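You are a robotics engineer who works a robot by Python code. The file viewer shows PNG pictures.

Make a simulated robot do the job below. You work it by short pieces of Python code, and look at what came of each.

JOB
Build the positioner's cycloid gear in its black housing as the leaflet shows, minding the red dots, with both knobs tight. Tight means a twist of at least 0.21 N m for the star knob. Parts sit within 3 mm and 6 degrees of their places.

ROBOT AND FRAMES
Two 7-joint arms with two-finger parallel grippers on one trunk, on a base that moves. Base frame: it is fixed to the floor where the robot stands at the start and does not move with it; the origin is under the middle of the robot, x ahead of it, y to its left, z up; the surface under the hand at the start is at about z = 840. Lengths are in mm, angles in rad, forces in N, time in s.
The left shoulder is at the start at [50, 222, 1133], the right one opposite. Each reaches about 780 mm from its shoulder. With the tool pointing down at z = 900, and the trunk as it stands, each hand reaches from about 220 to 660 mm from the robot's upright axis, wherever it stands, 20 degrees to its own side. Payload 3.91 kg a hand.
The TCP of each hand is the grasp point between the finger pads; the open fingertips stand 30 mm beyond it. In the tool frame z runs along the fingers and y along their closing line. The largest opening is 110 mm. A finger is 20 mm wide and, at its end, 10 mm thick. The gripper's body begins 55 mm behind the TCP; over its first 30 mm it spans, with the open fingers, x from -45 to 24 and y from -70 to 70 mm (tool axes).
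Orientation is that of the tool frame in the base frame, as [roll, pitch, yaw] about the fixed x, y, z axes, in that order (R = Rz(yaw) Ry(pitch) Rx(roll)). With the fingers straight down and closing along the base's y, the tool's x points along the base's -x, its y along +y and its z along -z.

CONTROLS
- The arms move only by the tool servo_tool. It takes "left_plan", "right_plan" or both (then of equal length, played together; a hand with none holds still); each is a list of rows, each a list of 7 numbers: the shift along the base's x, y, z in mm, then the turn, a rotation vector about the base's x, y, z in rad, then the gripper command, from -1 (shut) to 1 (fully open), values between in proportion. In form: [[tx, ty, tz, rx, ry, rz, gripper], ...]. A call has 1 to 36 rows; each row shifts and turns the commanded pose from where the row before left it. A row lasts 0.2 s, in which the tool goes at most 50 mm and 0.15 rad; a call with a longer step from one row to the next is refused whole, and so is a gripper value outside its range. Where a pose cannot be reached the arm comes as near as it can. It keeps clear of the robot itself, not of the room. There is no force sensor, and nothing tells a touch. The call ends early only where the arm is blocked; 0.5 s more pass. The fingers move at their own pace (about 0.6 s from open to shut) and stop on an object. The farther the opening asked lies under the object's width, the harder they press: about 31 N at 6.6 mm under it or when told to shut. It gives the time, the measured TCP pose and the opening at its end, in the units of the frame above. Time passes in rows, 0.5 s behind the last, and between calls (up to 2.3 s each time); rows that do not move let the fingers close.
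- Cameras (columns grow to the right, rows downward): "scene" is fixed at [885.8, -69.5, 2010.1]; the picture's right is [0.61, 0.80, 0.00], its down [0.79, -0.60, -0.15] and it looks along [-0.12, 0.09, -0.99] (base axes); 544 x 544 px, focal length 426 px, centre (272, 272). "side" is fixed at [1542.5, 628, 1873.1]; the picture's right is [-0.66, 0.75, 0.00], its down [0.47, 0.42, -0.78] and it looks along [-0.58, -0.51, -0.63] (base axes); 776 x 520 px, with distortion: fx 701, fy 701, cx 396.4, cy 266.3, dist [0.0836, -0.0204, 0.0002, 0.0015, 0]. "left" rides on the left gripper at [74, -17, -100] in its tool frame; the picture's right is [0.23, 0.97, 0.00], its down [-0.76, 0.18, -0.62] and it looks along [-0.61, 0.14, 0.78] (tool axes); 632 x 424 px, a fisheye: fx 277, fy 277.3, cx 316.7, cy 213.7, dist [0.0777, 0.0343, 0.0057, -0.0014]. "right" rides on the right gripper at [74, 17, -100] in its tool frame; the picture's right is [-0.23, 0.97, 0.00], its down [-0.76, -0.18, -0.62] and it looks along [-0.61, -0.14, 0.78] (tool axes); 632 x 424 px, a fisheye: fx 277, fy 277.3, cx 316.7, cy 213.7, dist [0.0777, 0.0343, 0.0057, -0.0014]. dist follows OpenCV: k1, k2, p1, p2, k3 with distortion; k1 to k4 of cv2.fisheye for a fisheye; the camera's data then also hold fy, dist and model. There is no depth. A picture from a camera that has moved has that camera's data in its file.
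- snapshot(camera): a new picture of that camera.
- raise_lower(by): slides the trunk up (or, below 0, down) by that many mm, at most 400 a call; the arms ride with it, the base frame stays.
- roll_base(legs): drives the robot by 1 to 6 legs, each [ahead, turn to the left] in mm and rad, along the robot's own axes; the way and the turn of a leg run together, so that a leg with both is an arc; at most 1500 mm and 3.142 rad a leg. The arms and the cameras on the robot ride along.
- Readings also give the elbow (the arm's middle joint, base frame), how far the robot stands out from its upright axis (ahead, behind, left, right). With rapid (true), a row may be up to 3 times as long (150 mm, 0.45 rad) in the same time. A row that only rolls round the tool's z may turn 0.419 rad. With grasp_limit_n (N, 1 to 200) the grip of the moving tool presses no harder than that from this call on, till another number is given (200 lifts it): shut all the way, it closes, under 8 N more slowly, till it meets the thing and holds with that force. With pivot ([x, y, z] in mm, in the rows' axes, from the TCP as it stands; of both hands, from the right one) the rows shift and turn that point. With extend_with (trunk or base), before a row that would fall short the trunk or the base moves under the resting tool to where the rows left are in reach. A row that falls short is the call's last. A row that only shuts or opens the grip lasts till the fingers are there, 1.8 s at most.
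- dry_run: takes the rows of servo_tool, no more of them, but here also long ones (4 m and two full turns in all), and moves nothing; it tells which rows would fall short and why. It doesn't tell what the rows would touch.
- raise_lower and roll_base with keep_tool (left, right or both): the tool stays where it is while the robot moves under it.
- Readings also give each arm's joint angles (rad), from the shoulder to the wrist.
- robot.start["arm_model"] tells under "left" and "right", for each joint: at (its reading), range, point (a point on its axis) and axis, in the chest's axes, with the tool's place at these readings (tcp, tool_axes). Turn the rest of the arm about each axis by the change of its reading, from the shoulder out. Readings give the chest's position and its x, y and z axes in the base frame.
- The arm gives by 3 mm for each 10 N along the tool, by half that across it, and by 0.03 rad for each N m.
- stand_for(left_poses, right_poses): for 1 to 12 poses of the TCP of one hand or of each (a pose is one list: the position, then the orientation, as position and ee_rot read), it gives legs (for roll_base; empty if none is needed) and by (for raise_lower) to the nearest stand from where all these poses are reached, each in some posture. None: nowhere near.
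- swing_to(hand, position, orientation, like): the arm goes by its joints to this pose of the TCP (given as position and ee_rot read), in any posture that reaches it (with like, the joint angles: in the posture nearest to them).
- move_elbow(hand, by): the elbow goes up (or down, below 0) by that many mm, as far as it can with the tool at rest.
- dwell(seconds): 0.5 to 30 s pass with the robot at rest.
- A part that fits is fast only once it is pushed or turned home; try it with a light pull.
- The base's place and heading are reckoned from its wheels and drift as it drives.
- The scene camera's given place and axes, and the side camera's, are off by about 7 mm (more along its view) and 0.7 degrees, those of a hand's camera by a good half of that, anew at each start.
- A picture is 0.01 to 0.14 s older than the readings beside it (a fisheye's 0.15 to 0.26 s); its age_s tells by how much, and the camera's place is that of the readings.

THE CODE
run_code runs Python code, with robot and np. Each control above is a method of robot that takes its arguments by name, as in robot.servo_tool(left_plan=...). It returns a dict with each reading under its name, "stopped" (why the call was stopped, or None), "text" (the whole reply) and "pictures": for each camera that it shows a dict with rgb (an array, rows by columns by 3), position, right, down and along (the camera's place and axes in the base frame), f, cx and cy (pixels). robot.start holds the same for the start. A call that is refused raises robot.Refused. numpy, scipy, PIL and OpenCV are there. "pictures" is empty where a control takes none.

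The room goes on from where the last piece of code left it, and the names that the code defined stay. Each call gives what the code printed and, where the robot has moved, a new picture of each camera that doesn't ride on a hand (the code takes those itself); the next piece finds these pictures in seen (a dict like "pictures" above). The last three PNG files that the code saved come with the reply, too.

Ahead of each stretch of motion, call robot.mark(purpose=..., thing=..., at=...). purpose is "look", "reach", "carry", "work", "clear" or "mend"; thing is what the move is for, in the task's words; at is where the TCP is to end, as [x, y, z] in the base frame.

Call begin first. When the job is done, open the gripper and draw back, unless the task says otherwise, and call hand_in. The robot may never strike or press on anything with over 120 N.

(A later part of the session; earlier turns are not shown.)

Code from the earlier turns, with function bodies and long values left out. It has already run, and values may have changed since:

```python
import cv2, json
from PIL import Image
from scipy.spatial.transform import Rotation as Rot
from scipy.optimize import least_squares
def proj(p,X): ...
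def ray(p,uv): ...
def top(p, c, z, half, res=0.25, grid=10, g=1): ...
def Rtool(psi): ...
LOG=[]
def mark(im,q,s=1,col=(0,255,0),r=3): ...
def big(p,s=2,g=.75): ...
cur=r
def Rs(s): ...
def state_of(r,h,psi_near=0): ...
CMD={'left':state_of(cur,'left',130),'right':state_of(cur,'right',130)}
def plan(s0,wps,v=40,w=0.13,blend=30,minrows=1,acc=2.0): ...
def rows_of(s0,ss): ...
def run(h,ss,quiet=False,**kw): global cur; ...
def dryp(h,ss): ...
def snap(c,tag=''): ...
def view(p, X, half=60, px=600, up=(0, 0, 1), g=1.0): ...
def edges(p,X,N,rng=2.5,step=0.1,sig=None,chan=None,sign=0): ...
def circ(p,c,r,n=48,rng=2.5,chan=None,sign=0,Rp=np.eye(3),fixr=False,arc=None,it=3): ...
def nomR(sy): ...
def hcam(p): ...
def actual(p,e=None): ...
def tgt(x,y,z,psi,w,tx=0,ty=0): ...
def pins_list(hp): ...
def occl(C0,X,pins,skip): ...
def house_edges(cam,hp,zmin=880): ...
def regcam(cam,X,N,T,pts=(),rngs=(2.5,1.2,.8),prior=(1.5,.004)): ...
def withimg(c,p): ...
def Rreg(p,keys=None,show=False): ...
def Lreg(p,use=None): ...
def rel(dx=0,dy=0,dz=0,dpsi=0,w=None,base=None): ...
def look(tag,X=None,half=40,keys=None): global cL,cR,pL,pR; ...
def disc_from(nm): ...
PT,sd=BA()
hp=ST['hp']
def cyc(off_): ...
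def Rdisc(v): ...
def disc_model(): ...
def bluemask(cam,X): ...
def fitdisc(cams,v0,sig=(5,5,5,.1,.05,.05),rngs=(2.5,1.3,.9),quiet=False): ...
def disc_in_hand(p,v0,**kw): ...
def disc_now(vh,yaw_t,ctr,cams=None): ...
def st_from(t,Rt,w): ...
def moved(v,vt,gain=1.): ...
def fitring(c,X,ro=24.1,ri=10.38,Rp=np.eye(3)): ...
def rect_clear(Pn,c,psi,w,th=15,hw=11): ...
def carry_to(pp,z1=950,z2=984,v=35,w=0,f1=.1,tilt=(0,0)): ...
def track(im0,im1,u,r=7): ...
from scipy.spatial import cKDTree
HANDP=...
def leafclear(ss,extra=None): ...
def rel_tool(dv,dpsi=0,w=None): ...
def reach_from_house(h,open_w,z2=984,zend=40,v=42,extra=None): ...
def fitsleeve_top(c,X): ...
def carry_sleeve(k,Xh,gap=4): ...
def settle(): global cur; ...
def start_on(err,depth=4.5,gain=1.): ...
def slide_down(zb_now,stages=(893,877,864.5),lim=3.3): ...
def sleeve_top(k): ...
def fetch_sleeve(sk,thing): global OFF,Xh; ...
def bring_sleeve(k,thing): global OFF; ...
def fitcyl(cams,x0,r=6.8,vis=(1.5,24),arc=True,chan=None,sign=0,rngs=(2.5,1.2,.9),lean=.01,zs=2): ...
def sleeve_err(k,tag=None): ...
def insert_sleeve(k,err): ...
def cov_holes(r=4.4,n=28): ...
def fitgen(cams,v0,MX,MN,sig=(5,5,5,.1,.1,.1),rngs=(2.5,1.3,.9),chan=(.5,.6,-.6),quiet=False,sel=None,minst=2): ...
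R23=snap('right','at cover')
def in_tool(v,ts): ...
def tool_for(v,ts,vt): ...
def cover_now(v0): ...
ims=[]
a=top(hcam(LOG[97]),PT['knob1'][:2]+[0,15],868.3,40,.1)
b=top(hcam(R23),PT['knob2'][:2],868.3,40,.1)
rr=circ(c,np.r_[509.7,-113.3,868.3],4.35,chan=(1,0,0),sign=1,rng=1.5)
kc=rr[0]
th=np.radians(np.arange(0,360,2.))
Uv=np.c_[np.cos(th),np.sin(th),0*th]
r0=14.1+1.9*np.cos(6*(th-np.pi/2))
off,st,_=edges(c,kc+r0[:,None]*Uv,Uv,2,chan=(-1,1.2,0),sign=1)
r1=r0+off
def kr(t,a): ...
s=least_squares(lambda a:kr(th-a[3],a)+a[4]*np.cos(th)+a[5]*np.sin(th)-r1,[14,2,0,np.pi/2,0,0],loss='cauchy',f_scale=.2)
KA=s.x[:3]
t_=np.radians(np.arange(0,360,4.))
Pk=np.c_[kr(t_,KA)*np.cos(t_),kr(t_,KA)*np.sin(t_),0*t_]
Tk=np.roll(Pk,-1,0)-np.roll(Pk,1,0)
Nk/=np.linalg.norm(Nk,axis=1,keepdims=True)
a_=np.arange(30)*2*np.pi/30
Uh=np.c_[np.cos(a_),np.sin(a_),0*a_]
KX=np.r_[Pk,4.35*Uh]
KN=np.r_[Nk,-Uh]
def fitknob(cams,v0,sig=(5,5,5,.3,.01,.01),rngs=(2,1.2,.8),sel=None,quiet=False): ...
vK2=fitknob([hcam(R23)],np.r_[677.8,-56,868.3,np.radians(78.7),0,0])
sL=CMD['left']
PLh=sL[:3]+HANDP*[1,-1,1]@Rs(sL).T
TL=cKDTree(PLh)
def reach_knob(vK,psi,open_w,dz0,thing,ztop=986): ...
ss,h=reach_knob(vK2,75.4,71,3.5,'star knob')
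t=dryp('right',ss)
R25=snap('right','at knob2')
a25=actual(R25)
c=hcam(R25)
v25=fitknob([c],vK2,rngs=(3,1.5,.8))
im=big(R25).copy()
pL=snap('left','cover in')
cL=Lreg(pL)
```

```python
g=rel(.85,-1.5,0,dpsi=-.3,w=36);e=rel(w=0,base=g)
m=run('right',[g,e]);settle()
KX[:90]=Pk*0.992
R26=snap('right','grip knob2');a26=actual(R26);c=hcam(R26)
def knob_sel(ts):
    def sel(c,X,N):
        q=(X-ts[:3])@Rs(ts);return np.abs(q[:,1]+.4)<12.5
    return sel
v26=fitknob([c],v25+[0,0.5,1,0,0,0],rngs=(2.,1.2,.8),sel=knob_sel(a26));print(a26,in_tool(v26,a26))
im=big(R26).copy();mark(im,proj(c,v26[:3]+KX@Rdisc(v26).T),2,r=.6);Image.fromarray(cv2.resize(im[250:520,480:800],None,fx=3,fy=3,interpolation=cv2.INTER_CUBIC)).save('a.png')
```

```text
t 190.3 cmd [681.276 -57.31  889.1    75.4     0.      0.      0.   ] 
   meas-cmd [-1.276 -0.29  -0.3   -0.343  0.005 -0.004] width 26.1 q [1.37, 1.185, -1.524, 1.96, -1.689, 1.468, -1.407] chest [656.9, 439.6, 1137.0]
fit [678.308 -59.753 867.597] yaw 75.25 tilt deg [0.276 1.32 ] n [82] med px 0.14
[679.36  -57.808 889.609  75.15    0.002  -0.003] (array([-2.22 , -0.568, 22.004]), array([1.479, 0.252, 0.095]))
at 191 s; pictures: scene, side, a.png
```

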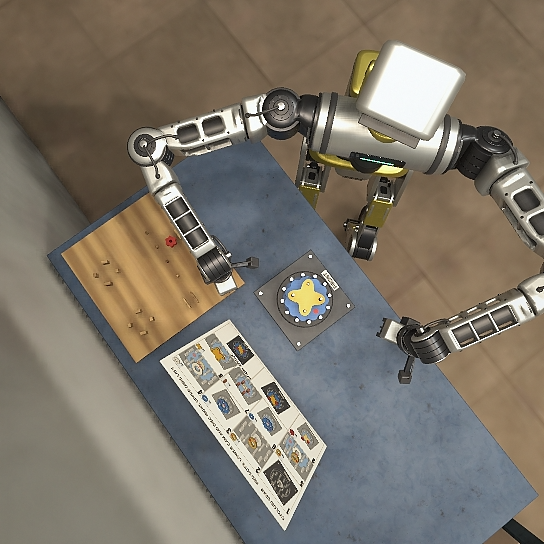

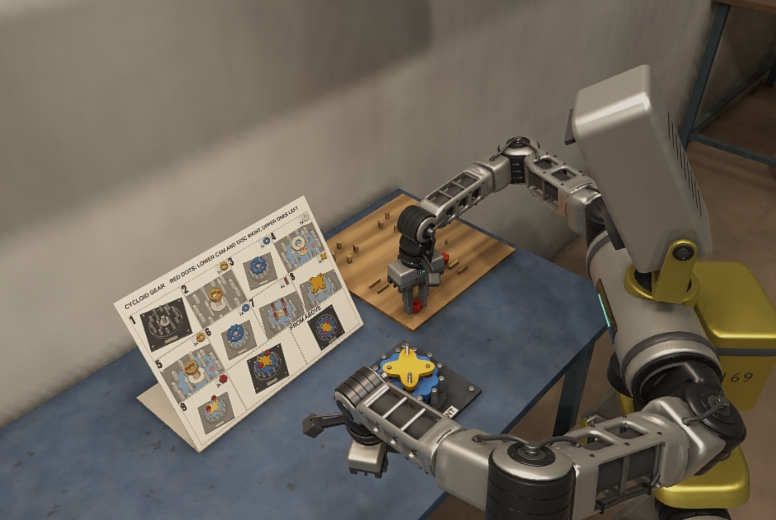

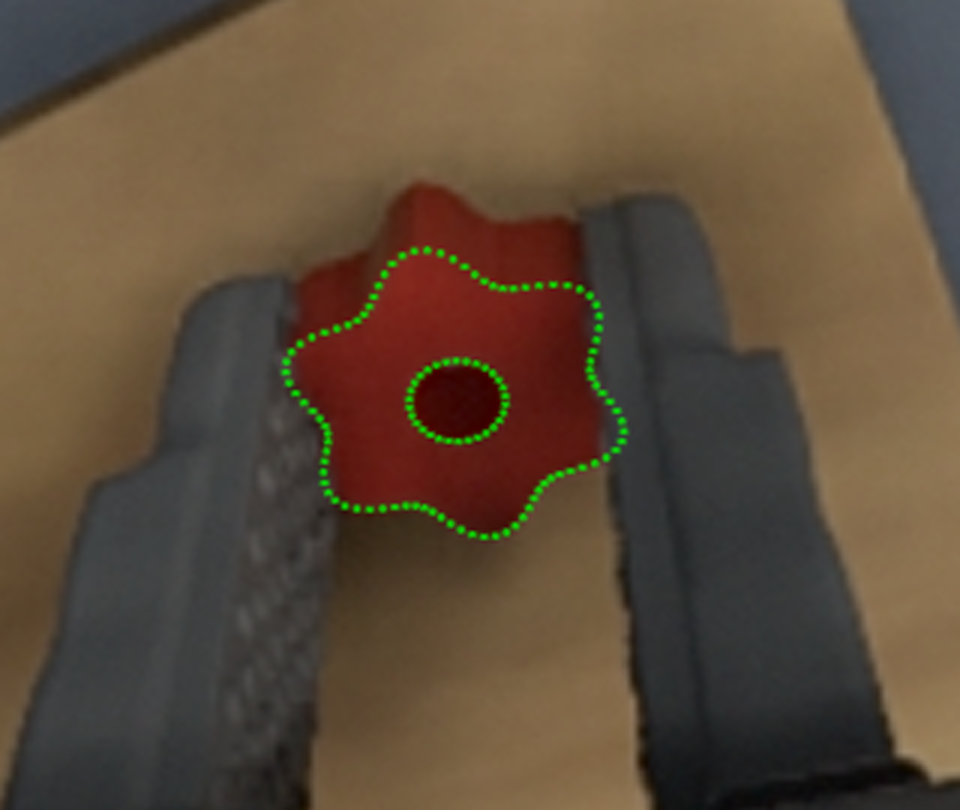

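```python
def carry_knob(k,off_tool,psi=178,gap=4,z2=1000,side=(-10,0)):
    T=np.r_[PT[k][:2],938.7+21+gap]-Rtool(psi)@off_tool
    h=tgt(*T,psi,0);a=CMD['right'].copy()
    w0=a.copy();w0[2]+=45
    w15=a+(h-a)*.6;w15[2]=z2;w15[:2]+=side
    w2=h.copy();w2[2]=z2
    ss=plan(a,[w0,w15,w2,h],blend=[25,60,12],v=33,w=.14,acc=2.5)
    k_=np.where(np.linalg.norm(ss[:,:2]-h[:2],axis=1)<22)[0][0]
    return np.r_[ss[:k_],plan(ss[k_-1],[w2,h],blend=12,v=20,w=.14,acc=1.0)],T
OFF=np.array([-1.8,0,.3,-.3,.002,-.004])
ss,T=carry_knob('p2',np.r_[-1.8,-.55,21.4])
t=dryp('right',ss);print(len(ss),t,leafclear(ss));print(ss.round(2));assert 'every row' in t and leafclear(ss)>25
robot.mark(purpose='carry',thing='first star knob onto its threaded pin',at=[float(T[0]),float(T[1]),975.])
m=run('right',ss);settle()
look('knob hover p2',PT['p2']+[0,0,8],32);
```

```text
17 every row is in reach 65.50705296737934
[[ 681.28  -57.31  895.46   75.4     0.      0.      0.  ]
 [ 681.51  -57.13  914.53   75.57   -0.      0.      0.  ]
 [ 689.51  -50.94  938.38   81.55   -0.      0.      0.  ]
 [ 699.85  -42.94  948.92   89.28   -0.      0.      0.  ]
 [ 710.2   -34.93  957.16   97.01   -0.      0.      0.  ]
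 [ 720.54  -26.93  965.41  104.74   -0.      0.      0.  ]
 [ 730.96  -18.93  973.48  112.47   -0.      0.      0.  ]
 [ 741.68  -10.92  980.75  120.19   -0.      0.      0.  ]
 [ 752.71   -2.92  987.19  127.92   -0.      0.      0.  ]
 [ 764.17    5.08  992.49  135.65   -0.      0.      0.  ]
 [ 776.09   13.09  996.58  143.38   -0.      0.      0.  ]
 [ 788.58   21.09  999.18  151.11   -0.      0.      0.  ]
 [ 801.74   29.09 1000.    158.84   -0.      0.      0.  ]
 [ 815.22   37.1  1000.    166.57   -0.      0.      0.  ]
 [ 821.96   41.1  1000.    170.43   -0.      0.      0.  ]
 [ 834.66   48.64  994.28  177.72   -0.      0.      0.  ]
 [ 835.67   49.25  984.8   178.3    -0.      0.      0.  ]]
t 194.6 cmd [835.674  49.249 984.8   178.3    -0.002   0.004   0.   ] 
   meas-cmd [-3.774 -0.449  1.8   -0.339  0.003  0.003] width 26.1 q [1.62, 0.625, -1.468, 1.862, -1.492, 1.691, -2.737] chest [656.2, 439.4, 1126.9]
Rreg [-0.416  0.007 -0.917] [ 0.035  0.072 -0.041] ['r2', 'r3', 'r4', 'r5', 'r6', 'r7', 'r8', 'r10', 'r11', 'p0', 'p1', 'p3', 'bolt1', 'bolt2', 'bolt4'] med px 0.08
Lreg [ 0.68   0.178 -1.225] [-0.006  0.025  0.064] [0, 1, 2, 8, 9, 10, 11, 12, 13] shift [0.717 1.032] med px 0.05
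tool [831.098  48.628 986.001 177.863  -0.      0.008] off [-4.576 -0.621  1.201 -0.437  0.002  0.004]
at 195 s; pictures: scene, side, b.png
```

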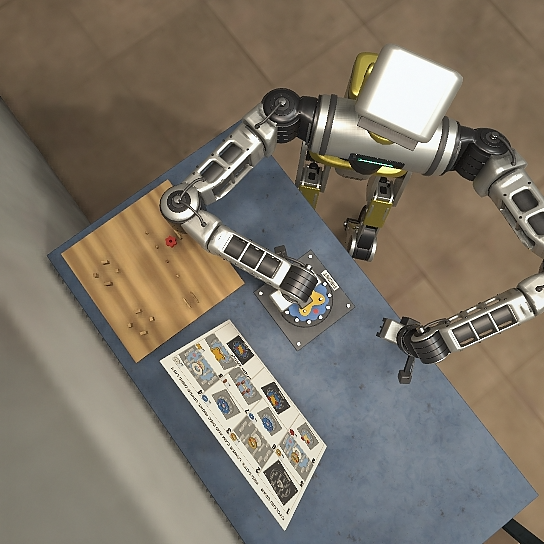

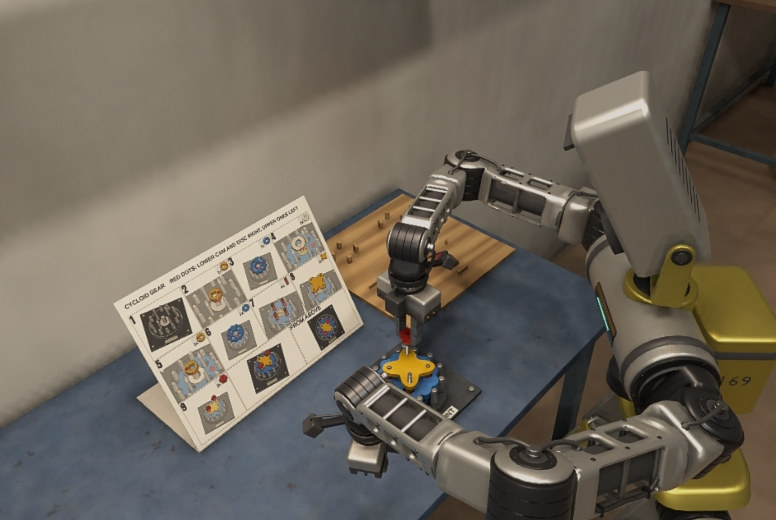

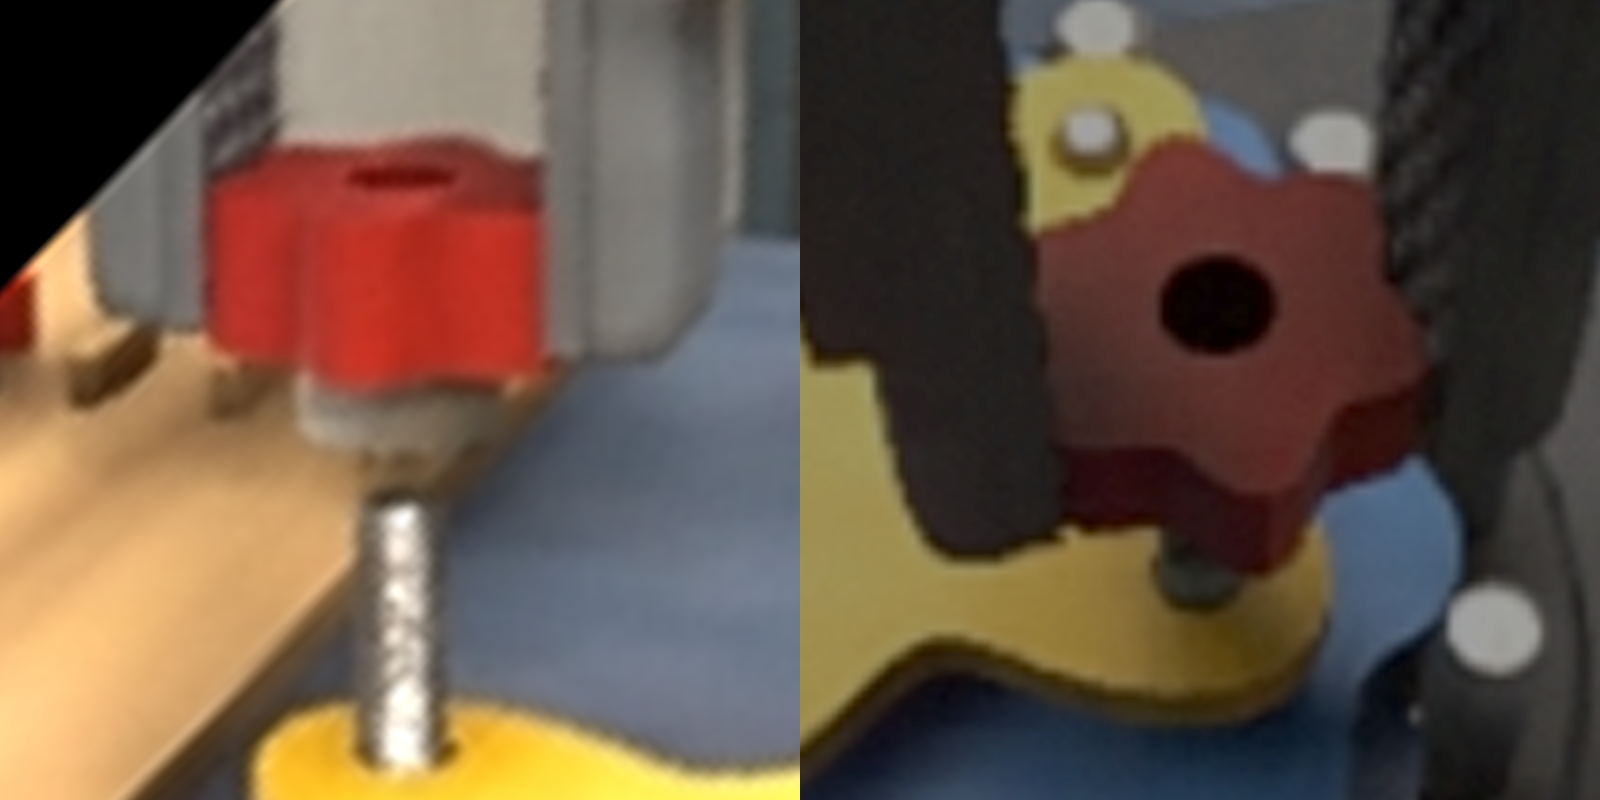

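```python
def knob_now(k,off=None,yaw=None,show=True,half=28):
    ts=cR['tool'];off=np.r_[-1.8,-.55,21.4] if off is None else off
    v0=np.r_[ts[:3]+Rs(ts)@off,np.radians(ts[3] if yaw is None else yaw),ts[4],ts[5]]
    va=fitknob([cR],v0,rngs=(2.,1.2,.8),sel=knob_sel(ts),sig=(5,5,5,.3,.004,.004))
    print('in tool',in_tool(va,ts),'err',va[:3]-PT[k])
    if show: show_knob(va,k,half)
    return va
def show_knob(va,k,half=28):
    X=np.r_[PT[k][:2],va[2]-14]
    im1,v1=view(cL,X,half,800);im2,v2=view(cR,X,half,800,g=.6);Rm=Rdisc(va)
    for im,v_,c in((im1,v1,cL),(im2,v2,cR)):
        mark(im,proj(v_,va[:3]+KX@Rm.T),r=1);mark(im,proj(v_,va[:3]+(KX[:90]-[0,0,14])@Rm.T),r=.6,col=(0,255,255))
        mark(im,proj(v_,va[:3]+(8.25*Uh-[0,0,20.5])@Rm.T),r=1,col=(255,255,0))
        n=np.cross(PT[k]-c['position'],[0,0,1]);n/=np.linalg.norm(n);mark(im,proj(v_,[np.r_[PT[k][:2],z]+sg*3.7*n for sg in(-1,1) for z in np.arange(938.7,916,-2)]),r=1.,col=(255,0,255))
    Image.fromarray(np.hstack([im1,im2])).save('b.png')
vk=knob_now('p2')
```

```text
fit [832.77   48.093 964.631] yaw 177.86 tilt deg [0.015 0.399] n [75] med px 0.09
in tool (array([-1.864, -0.462, 21.355]), array([-0.025,  0.067,  0.001])) err [-2.884 -0.543 25.883]
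at 195 s; pictures: b.png
```

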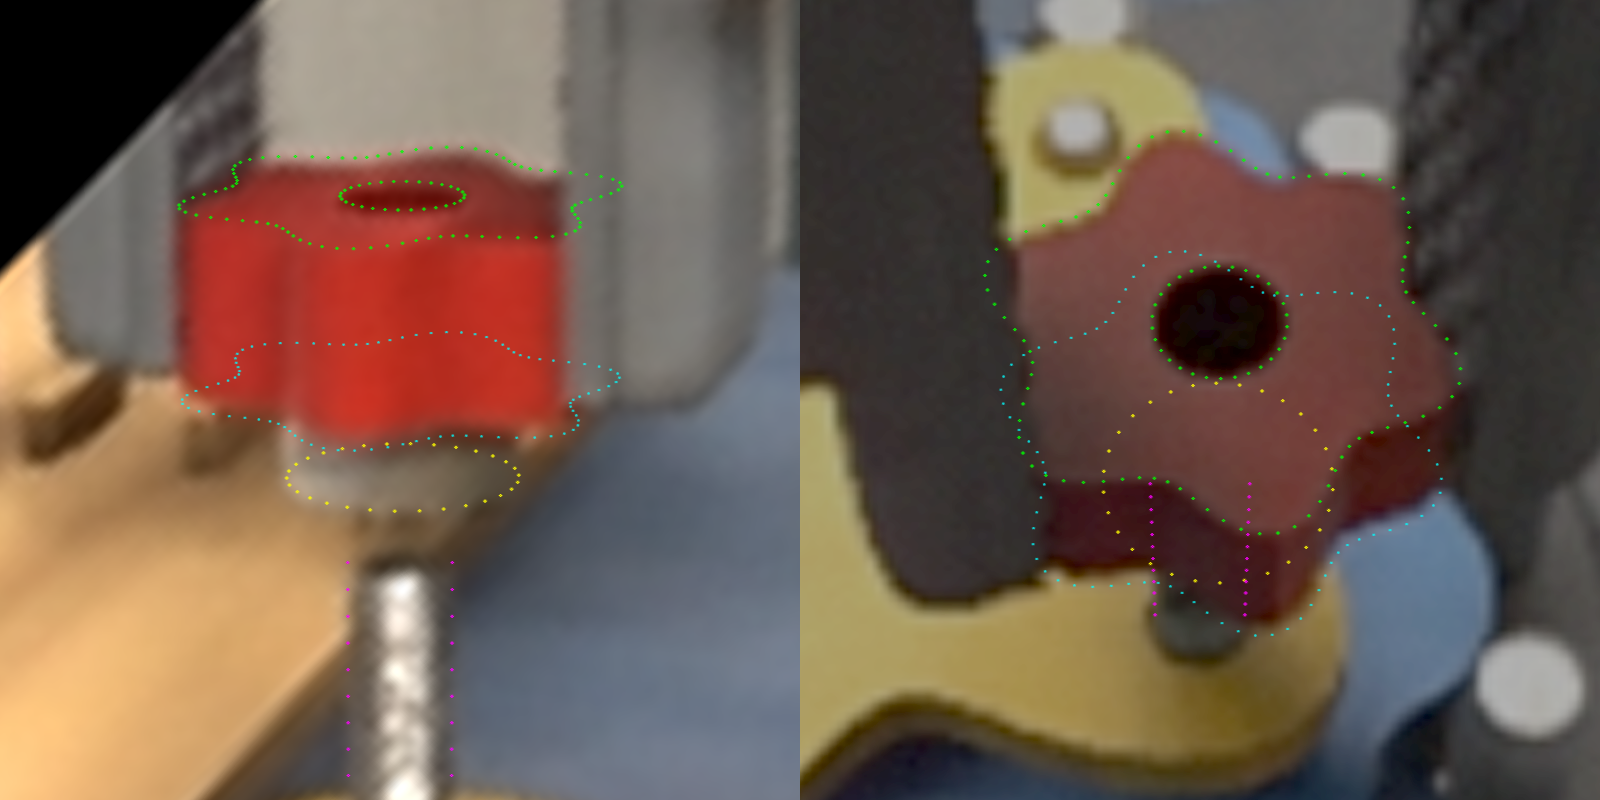

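```python
s1_=rel(2.7,.75,-1.);s1_[5]-=.006
m=run('right',[s1_,rel(dz=-1.5,base=s1_),rel(dz=-4,base=s1_),rel(dz=-7.5,base=s1_)]);settle()
look('knob start p2',PT['p2']+[0,0,8],32);vk=knob_now('p2')
```

```text
t 196.2 cmd [838.374  49.999 976.3   178.3    -0.002  -0.002   0.   ] 
   meas-cmd [-2.974 -1.699  0.2   -0.454  0.003 -0.001] width 26.1 q [1.599, 0.623, -1.477, 1.864, -1.515, 1.667, -2.733] chest [656.2, 439.4, 1126.9]
Rreg [-0.685 -0.042 -0.622] [ 0.001 -0.003  0.003] ['r2', 'r3', 'r4', 'r5', 'r6', 'r7', 'r8', 'r10', 'r11', 'p0', 'p1', 'p3', 'bolt1', 'bolt2', 'bolt4'] med px 0.09
Lreg [ 0.739  0.486 -1.223] [-0.048  0.026  0.105] [0, 1, 2, 8, 9, 10, 11, 12, 13] shift [0.784 1.032] med px 0.05
tool [834.31   49.137 976.611 177.835   0.001  -0.004] off [-4.064 -0.862  0.311 -0.465  0.003 -0.002]
fit [835.994  48.705 955.643] yaw 178.05 tilt deg [ 0.068 -0.257] n [74] med px 0.08
in tool (array([-1.626, -0.401, 20.973]), array([0.014, 0.055, 0.219])) err [ 0.34   0.069 16.895]
at 197 s; pictures: scene, side, b.png
```

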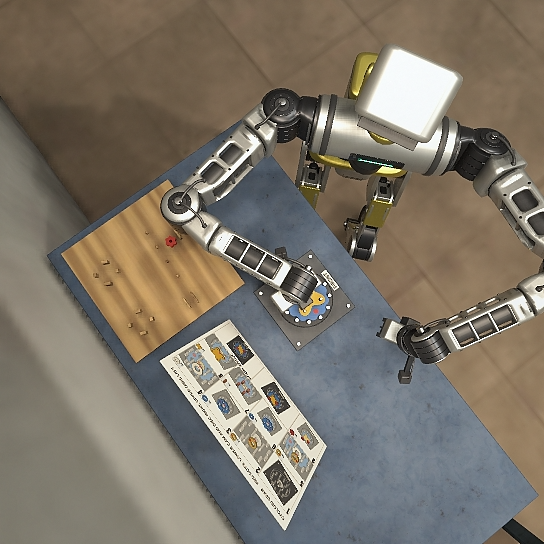

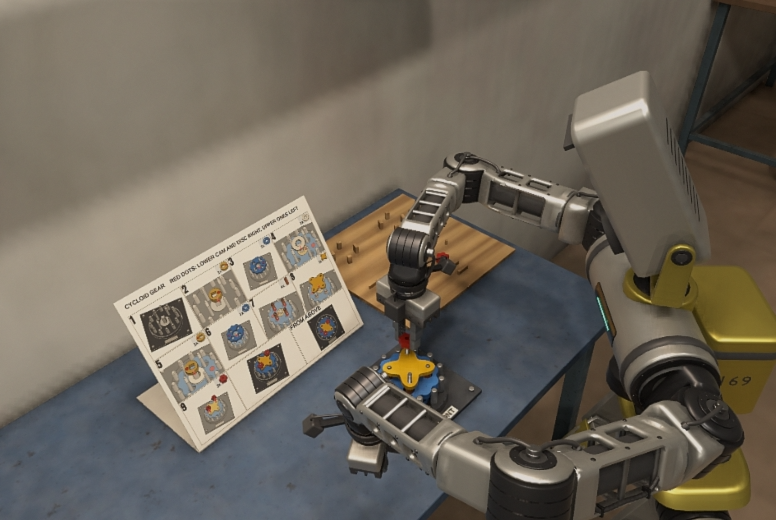

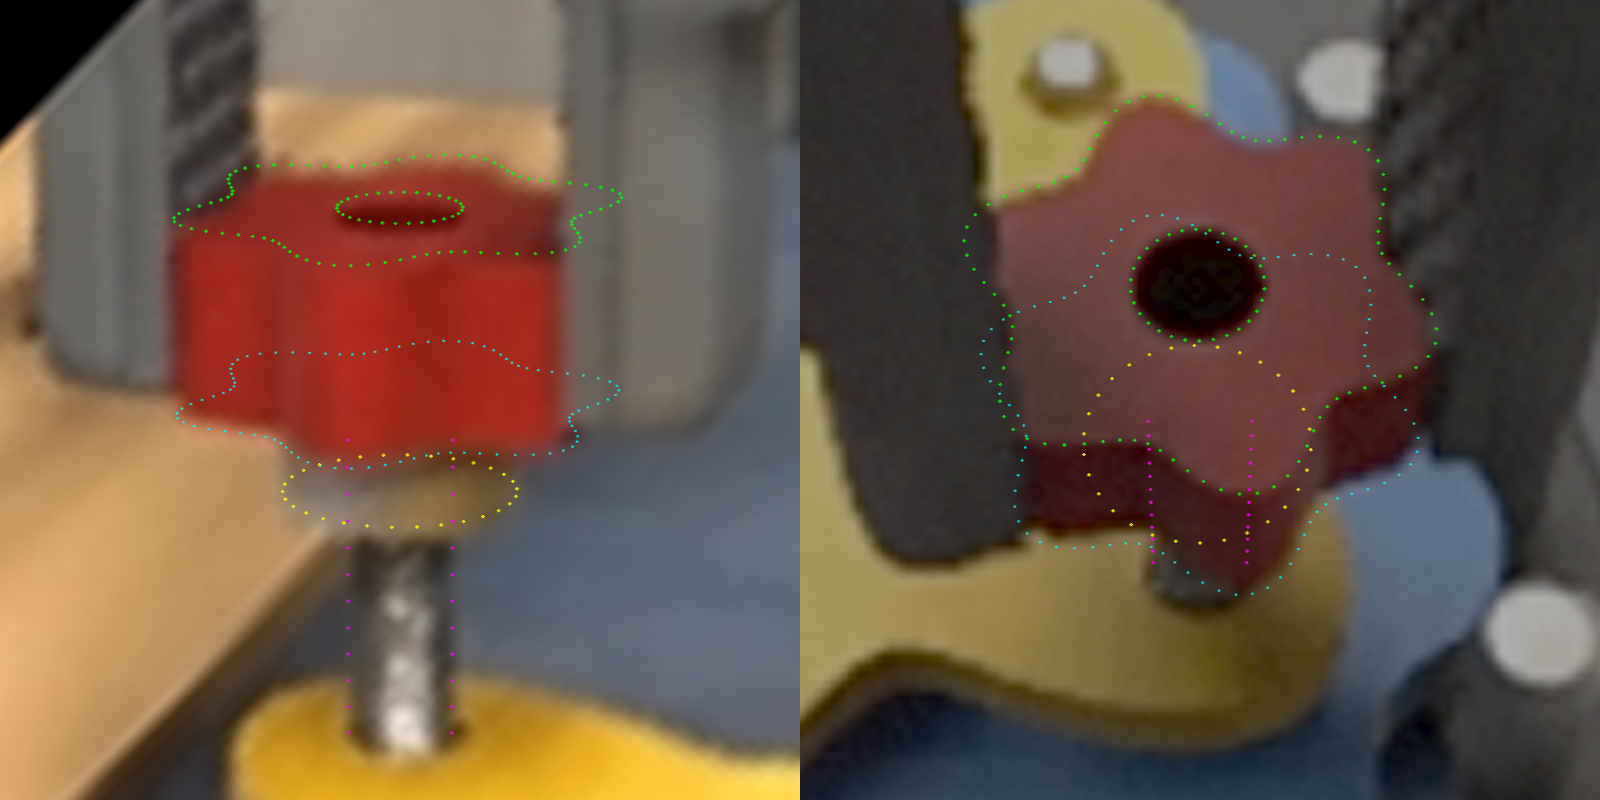

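```python
zb=934.2
for i in range(5):
    e=rel(dz=-4);zb-=4
    m=run('right',[rel(dz=-2),e],quiet=True);lag=m[2]-e[2];print(zb,round(lag,1),(m-e)[:6])
    if lag>2.2:break
settle();look('knob stop p2',PT['p2']+[0,0,0],32);vk=knob_now('p2')
```

```text
930.2 1.1 [-3.774 -1.099  1.1   -0.454  0.003 -0.001]
926.2 0.5 [-4.174 -0.399  0.5   -0.454  0.003 -0.001]
922.2 -0.4 [-2.674 -1.099 -0.4   -0.512  0.    -0.005]
918.2 3.6 [-2.674 -1.199  3.6   -0.511  0.    -0.004]
Rreg [-0.591  0.421 -0.763] [-0.001  0.013 -0.018] ['r2', 'r3', 'r4', 'r5', 'r6', 'r8', 'r10', 'r11', 'p0', 'p1', 'p2', 'p3', 'bolt1', 'bolt2', 'bolt4'] med px 0.11
Lreg [ 0.811  0.395 -1.029] [-0.006  0.001  0.072] [0, 1, 2, 8, 9, 10, 11, 12, 13, 15] shift [0.923 0.881] med px 0.06
tool [833.661  49.145 963.889 177.77   -0.002  -0.006] off [-4.713 -0.854  3.589 -0.53   0.    -0.004]
fit [836.016  48.437 941.94 ] yaw 177.71 tilt deg [-0.069 -0.352] n [67] med px 0.09
in tool (array([-2.244, -0.582, 21.964]), array([-0.031, -0.004, -0.058])) err [ 0.362 -0.2    3.192]
at 200 s; pictures: scene, side, b.png
```

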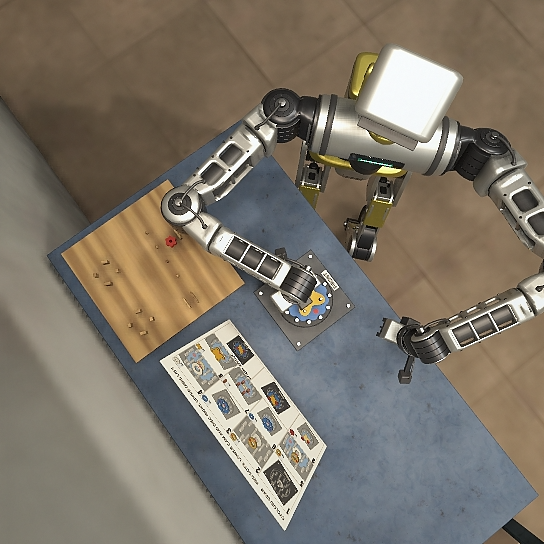

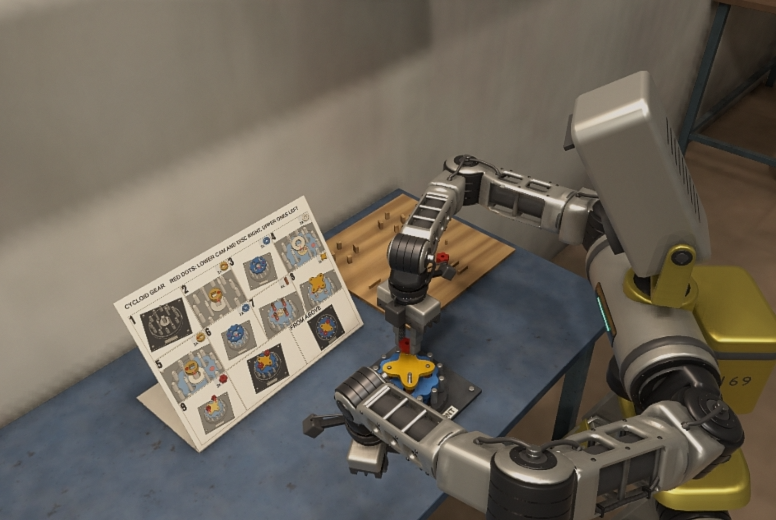

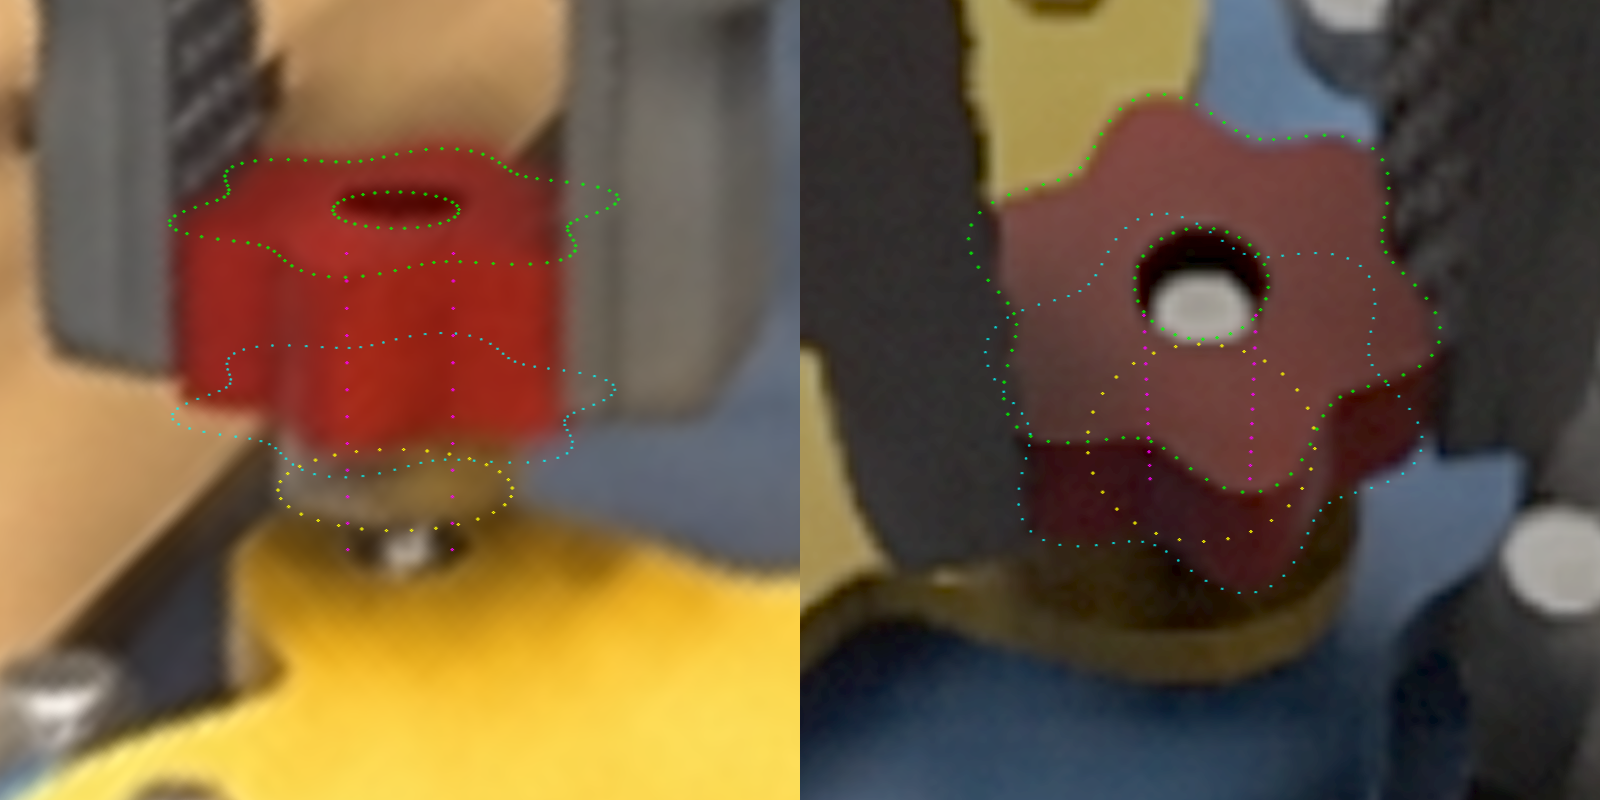

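```python
def roll(angles_deg,w=None,piv=None,quiet=False,**kw):
    """pure roll about the tool's own z; angles = psi steps in degrees (negative: clockwise from above)"""
    global cur
    s=CMD['right'].copy();n=Rot.from_rotvec([s[4],s[5],0]).apply([0,0,1.]);w=s[6] if w is None else w
    gcmd=rows_of(s,[rel(w=w)])[0][6]
    rows=[[0,0,0,*(n*np.radians(a)),gcmd] for a in angles_deg];rows=[[float(x) for x in r] for r in rows]
    if piv is not None: kw['pivot']=[float(x) for x in Rs(s)@piv]
    r=robot.servo_tool(right_plan=rows,**kw);cur={k:v for k,v in r.items() if k!='pictures'}
    s2=s.copy();s2[3]+=sum(angles_deg);s2[6]=w
    if piv is not None: s2[:3]+=Rs(s)@piv-Rs(s2)@piv
    CMD['right']=s2;m=state_of(cur,'right',s2[3])
    if r['stopped']: print('STOPPED',r['text'])
    if not quiet: print('t',cur['t'],'psi %.1f'%s2[3],'meas',m[:3],'meas-cmd',(m-s2)[:6],'width',m[6],'q',cur['right_joint angles'])
    return m
robot.mark(purpose='work',thing='screw the first star knob down',at=[835.7,48.6,959.])
try: m=roll([-10,-20,-20,-20,-20,-20,-10],piv=np.r_[-.8,0,0])
except robot.Refused as ex: print(ex)
settle();look('knob turn p2',PT['p2']+[0,0,0],32);vk=knob_now('p2')
```

```text
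t 201.7 psi 58.3 meas [836.   50.4 962.6] meas-cmd [-3.594 -0.256  2.299  0.199 -0.002  0.004] width 26.1 q [1.567, 0.618, -1.489, 1.866, -1.553, 1.649, -0.646]
Rreg [ 1.053 -0.16   0.228] [-0.046  0.003  0.072] ['r0', 'r3', 'r4', 'r5', 'r6', 'r9', 'r10', 'r11', 'p0', 'p1', 'p2', 'p3', 'bolt1', 'bolt3'] med px 0.06
Lreg [ 0.68   1.105 -1.147] [-0.111  0.039  0.115] [0, 1, 2, 7, 8, 9, 10, 11, 12, 13] shift [1.049 0.673] med px 0.06
tool [836.766  49.975 963.565  58.035  -0.004  -0.   ] off [-2.828 -0.68   3.264 -0.265 -0.002  0.002]
fit [834.953  48.089 941.208] yaw 58.54 tilt deg [-0.217  0.058] n [73] med px 0.10
in tool (array([-2.48 , -0.593, 22.365]), array([0.071, 0.01 , 0.506])) err [-0.701 -0.547  2.46 ]
at 202 s; pictures: scene, side, b.png
```

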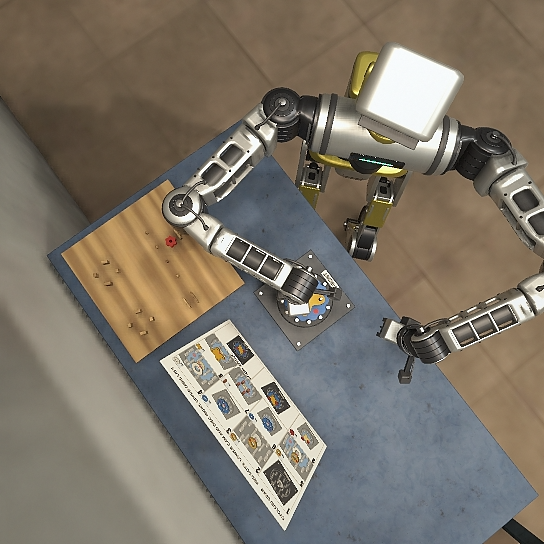

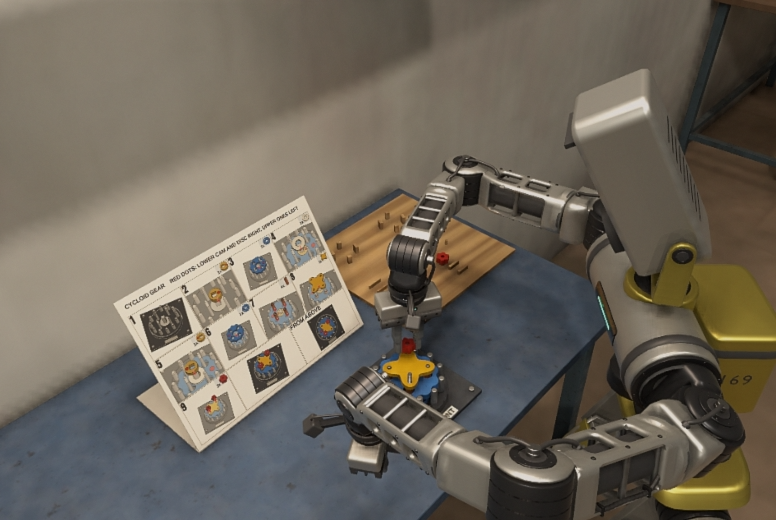

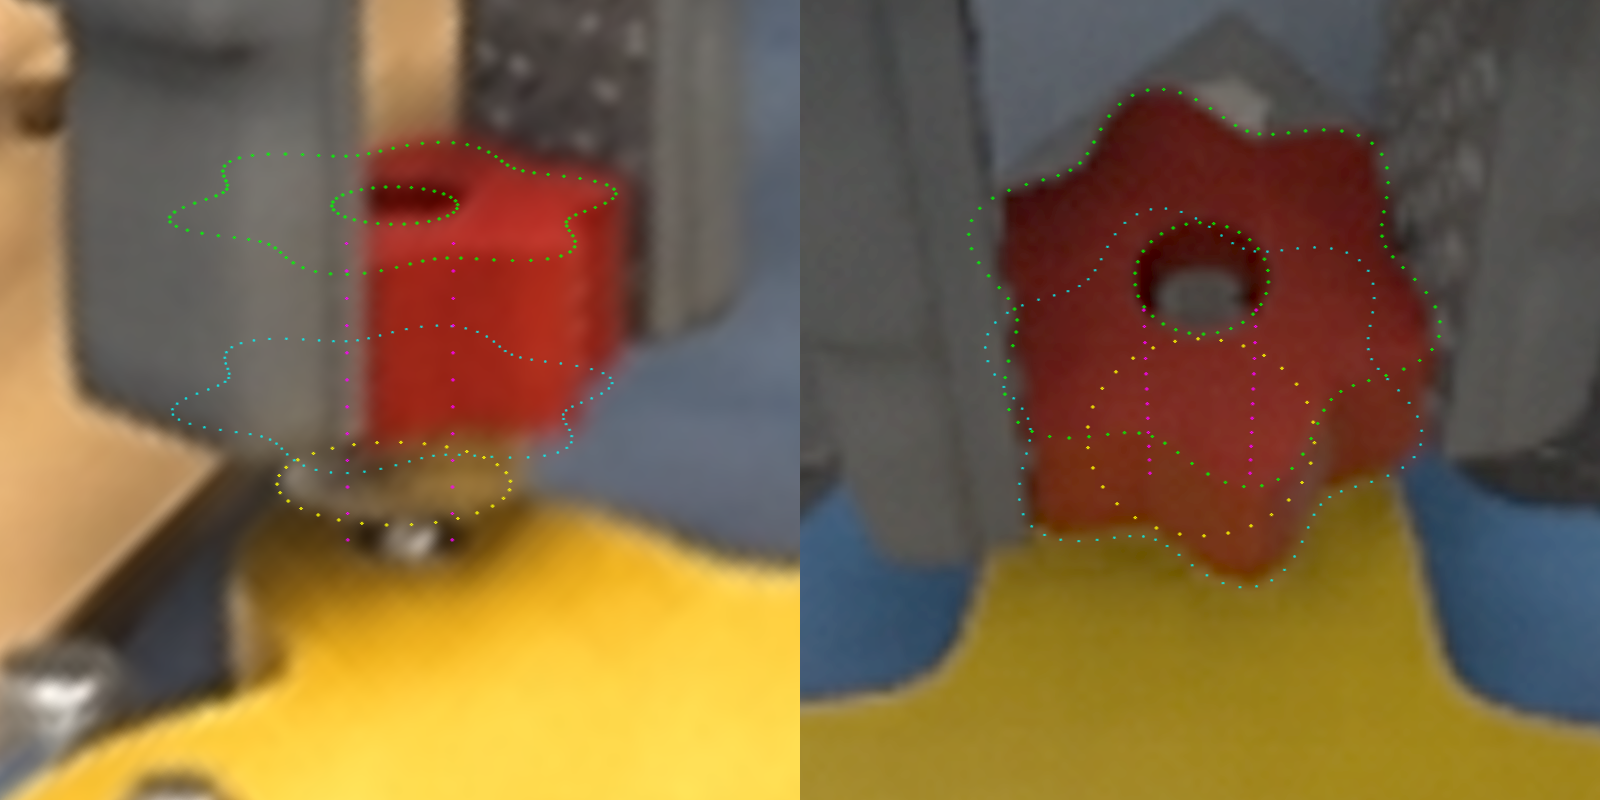

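```python
m=roll([-12]+[-22]*8+[-12],piv=np.r_[-.8,0,0])
settle();look('knob turn p2',PT['p2']+[0,0,0],32);vk=knob_now('p2')
```

```text
t 204.5 psi -141.7 meas [836.1  48.5 963.8] meas-cmd [-2.446 -0.979  3.499  0.008  0.007  0.003] width 26.1 q [1.613, 0.625, -1.539, 1.864, -1.518, 1.616, 2.841]
Rreg [-1.727 -1.072 -0.772] [-0.035  0.033 -0.027] ['r0', 'r1', 'r3', 'r4', 'r5', 'r6', 'r7', 'r8', 'r9', 'r10', 'p1', 'p2', 'bolt1', 'bolt3', 'bolt4'] med px 0.10
Lreg [ 0.468  0.335 -0.95 ] [-0.022 -0.006  0.07 ] [0, 1, 2, 8, 9, 10, 11, 12, 13] shift [0.719 0.793] med px 0.04
tool [ 833.932   47.77   962.887 -141.841    0.003    0.002] off [-4.614 -1.709  2.586 -0.141  0.005  0.004]
fit [835.834  48.775 941.082] yaw -141.60 tilt deg [0.165 0.109] n [53] med px 0.09
in tool (array([-2.112, -0.469, 21.804]), array([0.023, 0.006, 0.244])) err [0.18  0.138 2.334]
at 205 s; pictures: scene, side, b.png
```

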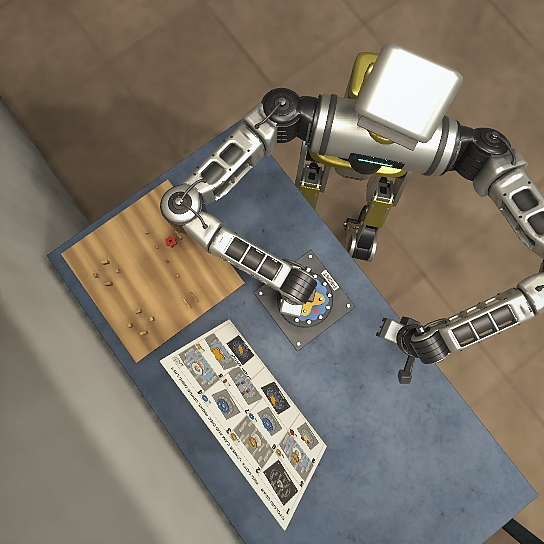

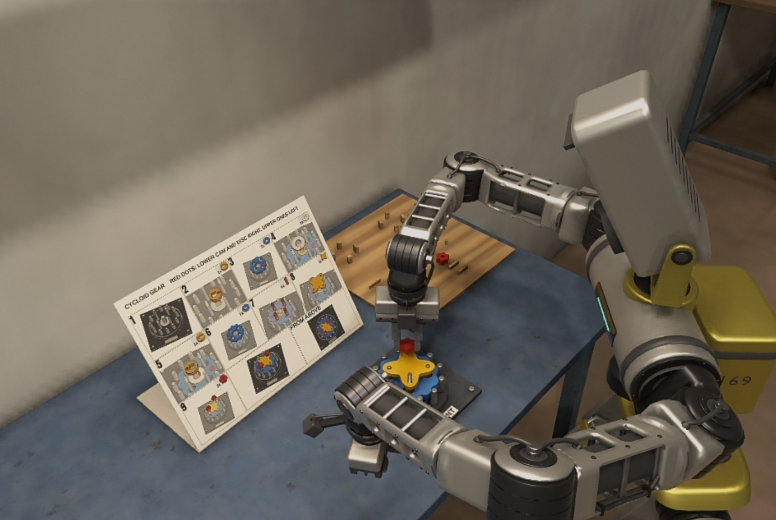

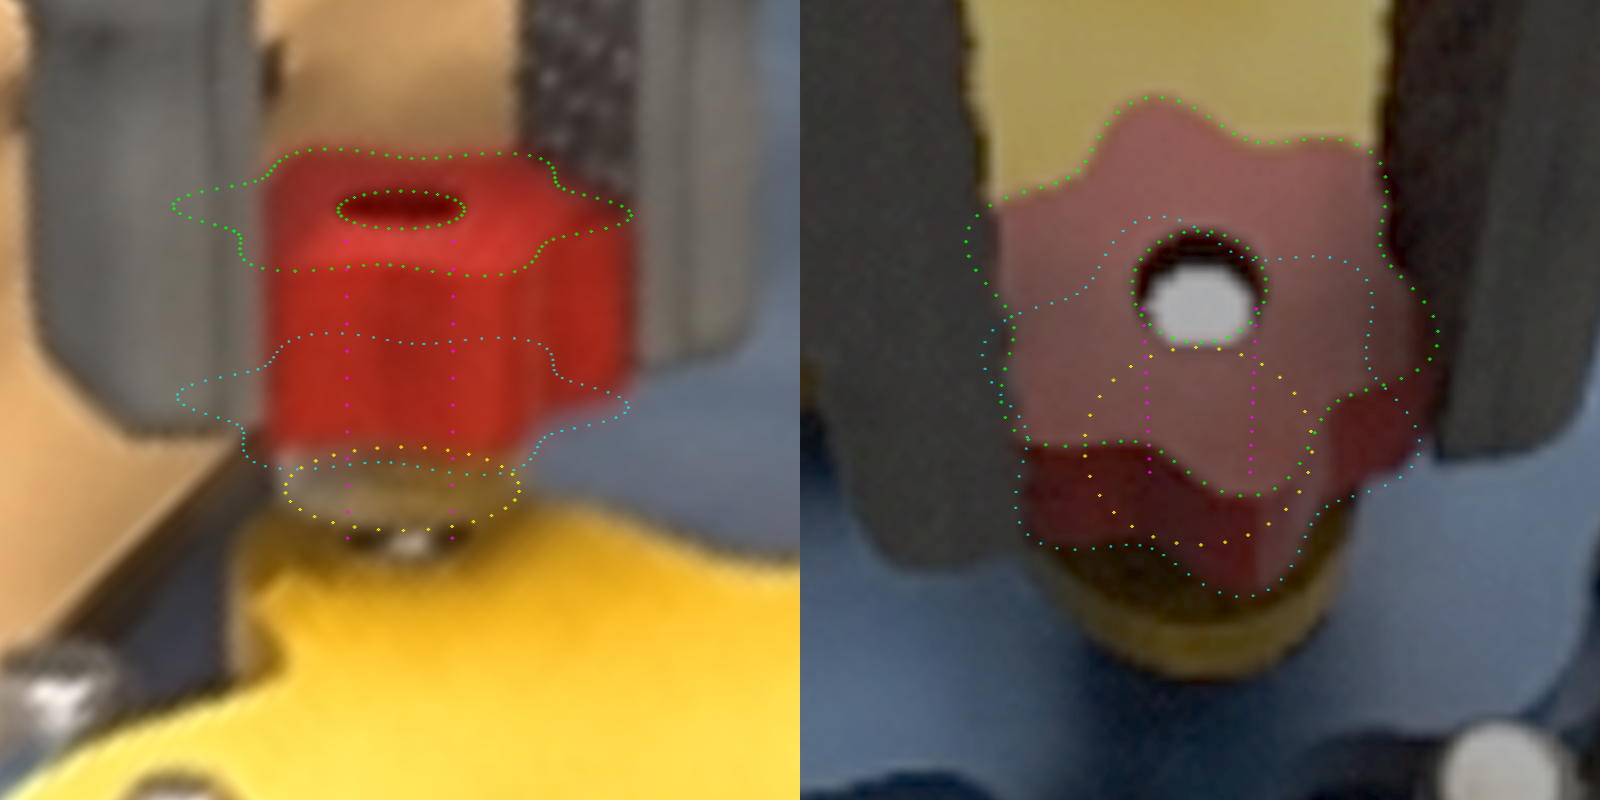

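```python
def knob_z(c,k,z0):
    X0_=np.r_[PT[k][:2],z0];im,v_=view(c,X0_,8,160);r=im[...,0].astype(float)
    # darkest blob = the bore
    sub=r[50:110,20:140];bg=np.percentile(sub,70);lo=sub.min();w=np.clip((bg-sub)/(bg-lo)-.45,0,None)*(im[50:110,20:140,1]<70)
    yy,xx=np.mgrid[50:110,20:140];u=np.array([[(w*xx).sum()/w.sum(),(w*yy).sum()/w.sum()]]);d_=ray(v_,u)[0];P0=c['position']
    t=((PT[k][:2]-P0[:2])@d_[:2])/(d_[:2]@d_[:2]);return P0[2]+t*d_[2]
Ls=[p for p in LOG if p['cam']=='left' and p['tag'].startswith('knob')]
for p,z in zip(Ls[1:],(955.3,942.4,941.7,941.2)): print(p['tag'],knob_z(Lreg(p),'p2',z))
```

```text
Lreg [ 0.739  0.486 -1.223] [-0.048  0.026  0.105] [0, 1, 2, 8, 9, 10, 11, 12, 13] shift [0.784 1.032] med px 0.05
knob start p2 954.7574144177065
Lreg [ 0.811  0.395 -1.029] [-0.006  0.001  0.072] [0, 1, 2, 8, 9, 10, 11, 12, 13, 15] shift [0.923 0.881] med px 0.06
knob stop p2 942.3900062464512
Lreg [ 0.68   1.105 -1.147] [-0.111  0.039  0.115] [0, 1, 2, 7, 8, 9, 10, 11, 12, 13] shift [1.049 0.673] med px 0.06
knob turn p2 942.0677252850501
Lreg [ 0.468  0.335 -0.95 ] [-0.022 -0.006  0.07 ] [0, 1, 2, 8, 9, 10, 11, 12, 13] shift [0.719 0.793] med px 0.04
knob turn p2 941.4455540002547
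at 205 s; pictures: none, as the robot has not moved
```

```python
def prof(total,vmax=23.5):
    n=int(np.ceil(abs(total)/vmax))+1;w=np.ones(n);w[0]=w[-1]=.5;return list(w/w.sum()*total)
def stroke(back,fwd,shift=None,limit=15,open_w=40):
    global cur
    s=CMD['right'].copy();n=Rot.from_rotvec([s[4],s[5],0]).apply([0,0,1.]);go_=open_w/55-1
    rows=[[0,0,0,0,0,0,go_]]
    if shift is not None: rows+=[[*shift,0,0,0,go_]];s[:3]+=shift
    rows+=[[0,0,0,*(n*np.radians(a)),go_] for a in prof(back)]+[[0,0,0,0,0,0,go_],[0,0,0,0,0,0,-1]]
    if fwd: rows+=[[0,0,0,*(n*np.radians(a)),-1] for a in prof(-fwd)]
    rows=[[float(x) for x in r] for r in rows]
    r=robot.servo_tool(right_plan=rows,grasp_limit_n=limit);cur={k:v for k,v in r.items() if k!='pictures'}
    s[3]+=back-fwd;s[6]=0;CMD['right']=s;m=state_of(cur,'right',s[3])
    if r['stopped']: print('STOPPED',r['text'])
    print(len(rows),'t',cur['t'],'psi %.1f'%s[3],'meas',m[:3],'meas-cmd',(m-s)[:6],'width',m[6],'q',cur['right_joint angles']);return m
def check_knob(k,z0):
    look('knob turn '+k,PT[k],32);ts=cR['tool'];z=knob_z(cL,k,z0)
    off=Rs(ts).T@(np.r_[PT[k][:2],z]-ts[:3]);v=knob_now(k,off);print('knob top',z,'off',off);return z
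m=stroke(300,300,shift=Rs(CMD['right'])@np.r_[-.95,0,0]*[1,1,0]);settle();zk=check_knob('p2',940.4)
```

```text
32 t 213.1 psi -141.7 meas [836.6  49.7 960. ] meas-cmd [-2.692 -0.368 -0.301 -0.451  0.003  0.009] width 26.3 q [1.614, 0.62, -1.546, 1.862, -1.52, 1.613, 2.852]
Rreg [-0.868 -0.736 -0.505] [ 0.02   0.054 -0.033] ['r0', 'r1', 'r3', 'r4', 'r5', 'r6', 'r8', 'r9', 'r10', 'p1', 'p2', 'bolt1', 'bolt3', 'bolt4'] med px 0.13
Lreg [ 0.591  0.079 -1.036] [-0.024 -0.018  0.071] [0, 1, 2, 8, 9, 10, 11, 12, 13] shift [0.677 1.087] med px 0.07
tool [ 834.864   48.541  959.621 -142.258    0.       0.007] off [-4.427 -1.527 -0.681 -0.558  0.002  0.009]
fit [835.709  48.755 940.1  ] yaw -142.16 tilt deg [-0.012  0.367] n [56] med px 0.10
in tool (array([-0.897, -0.429, 19.515]), array([ 0.026, -0.008,  0.1  ])) err [0.055 0.119 1.352]
knob top 940.4573877430726 off [-0.78  -0.488 19.158]
at 214 s; pictures: scene, side, b.png
```

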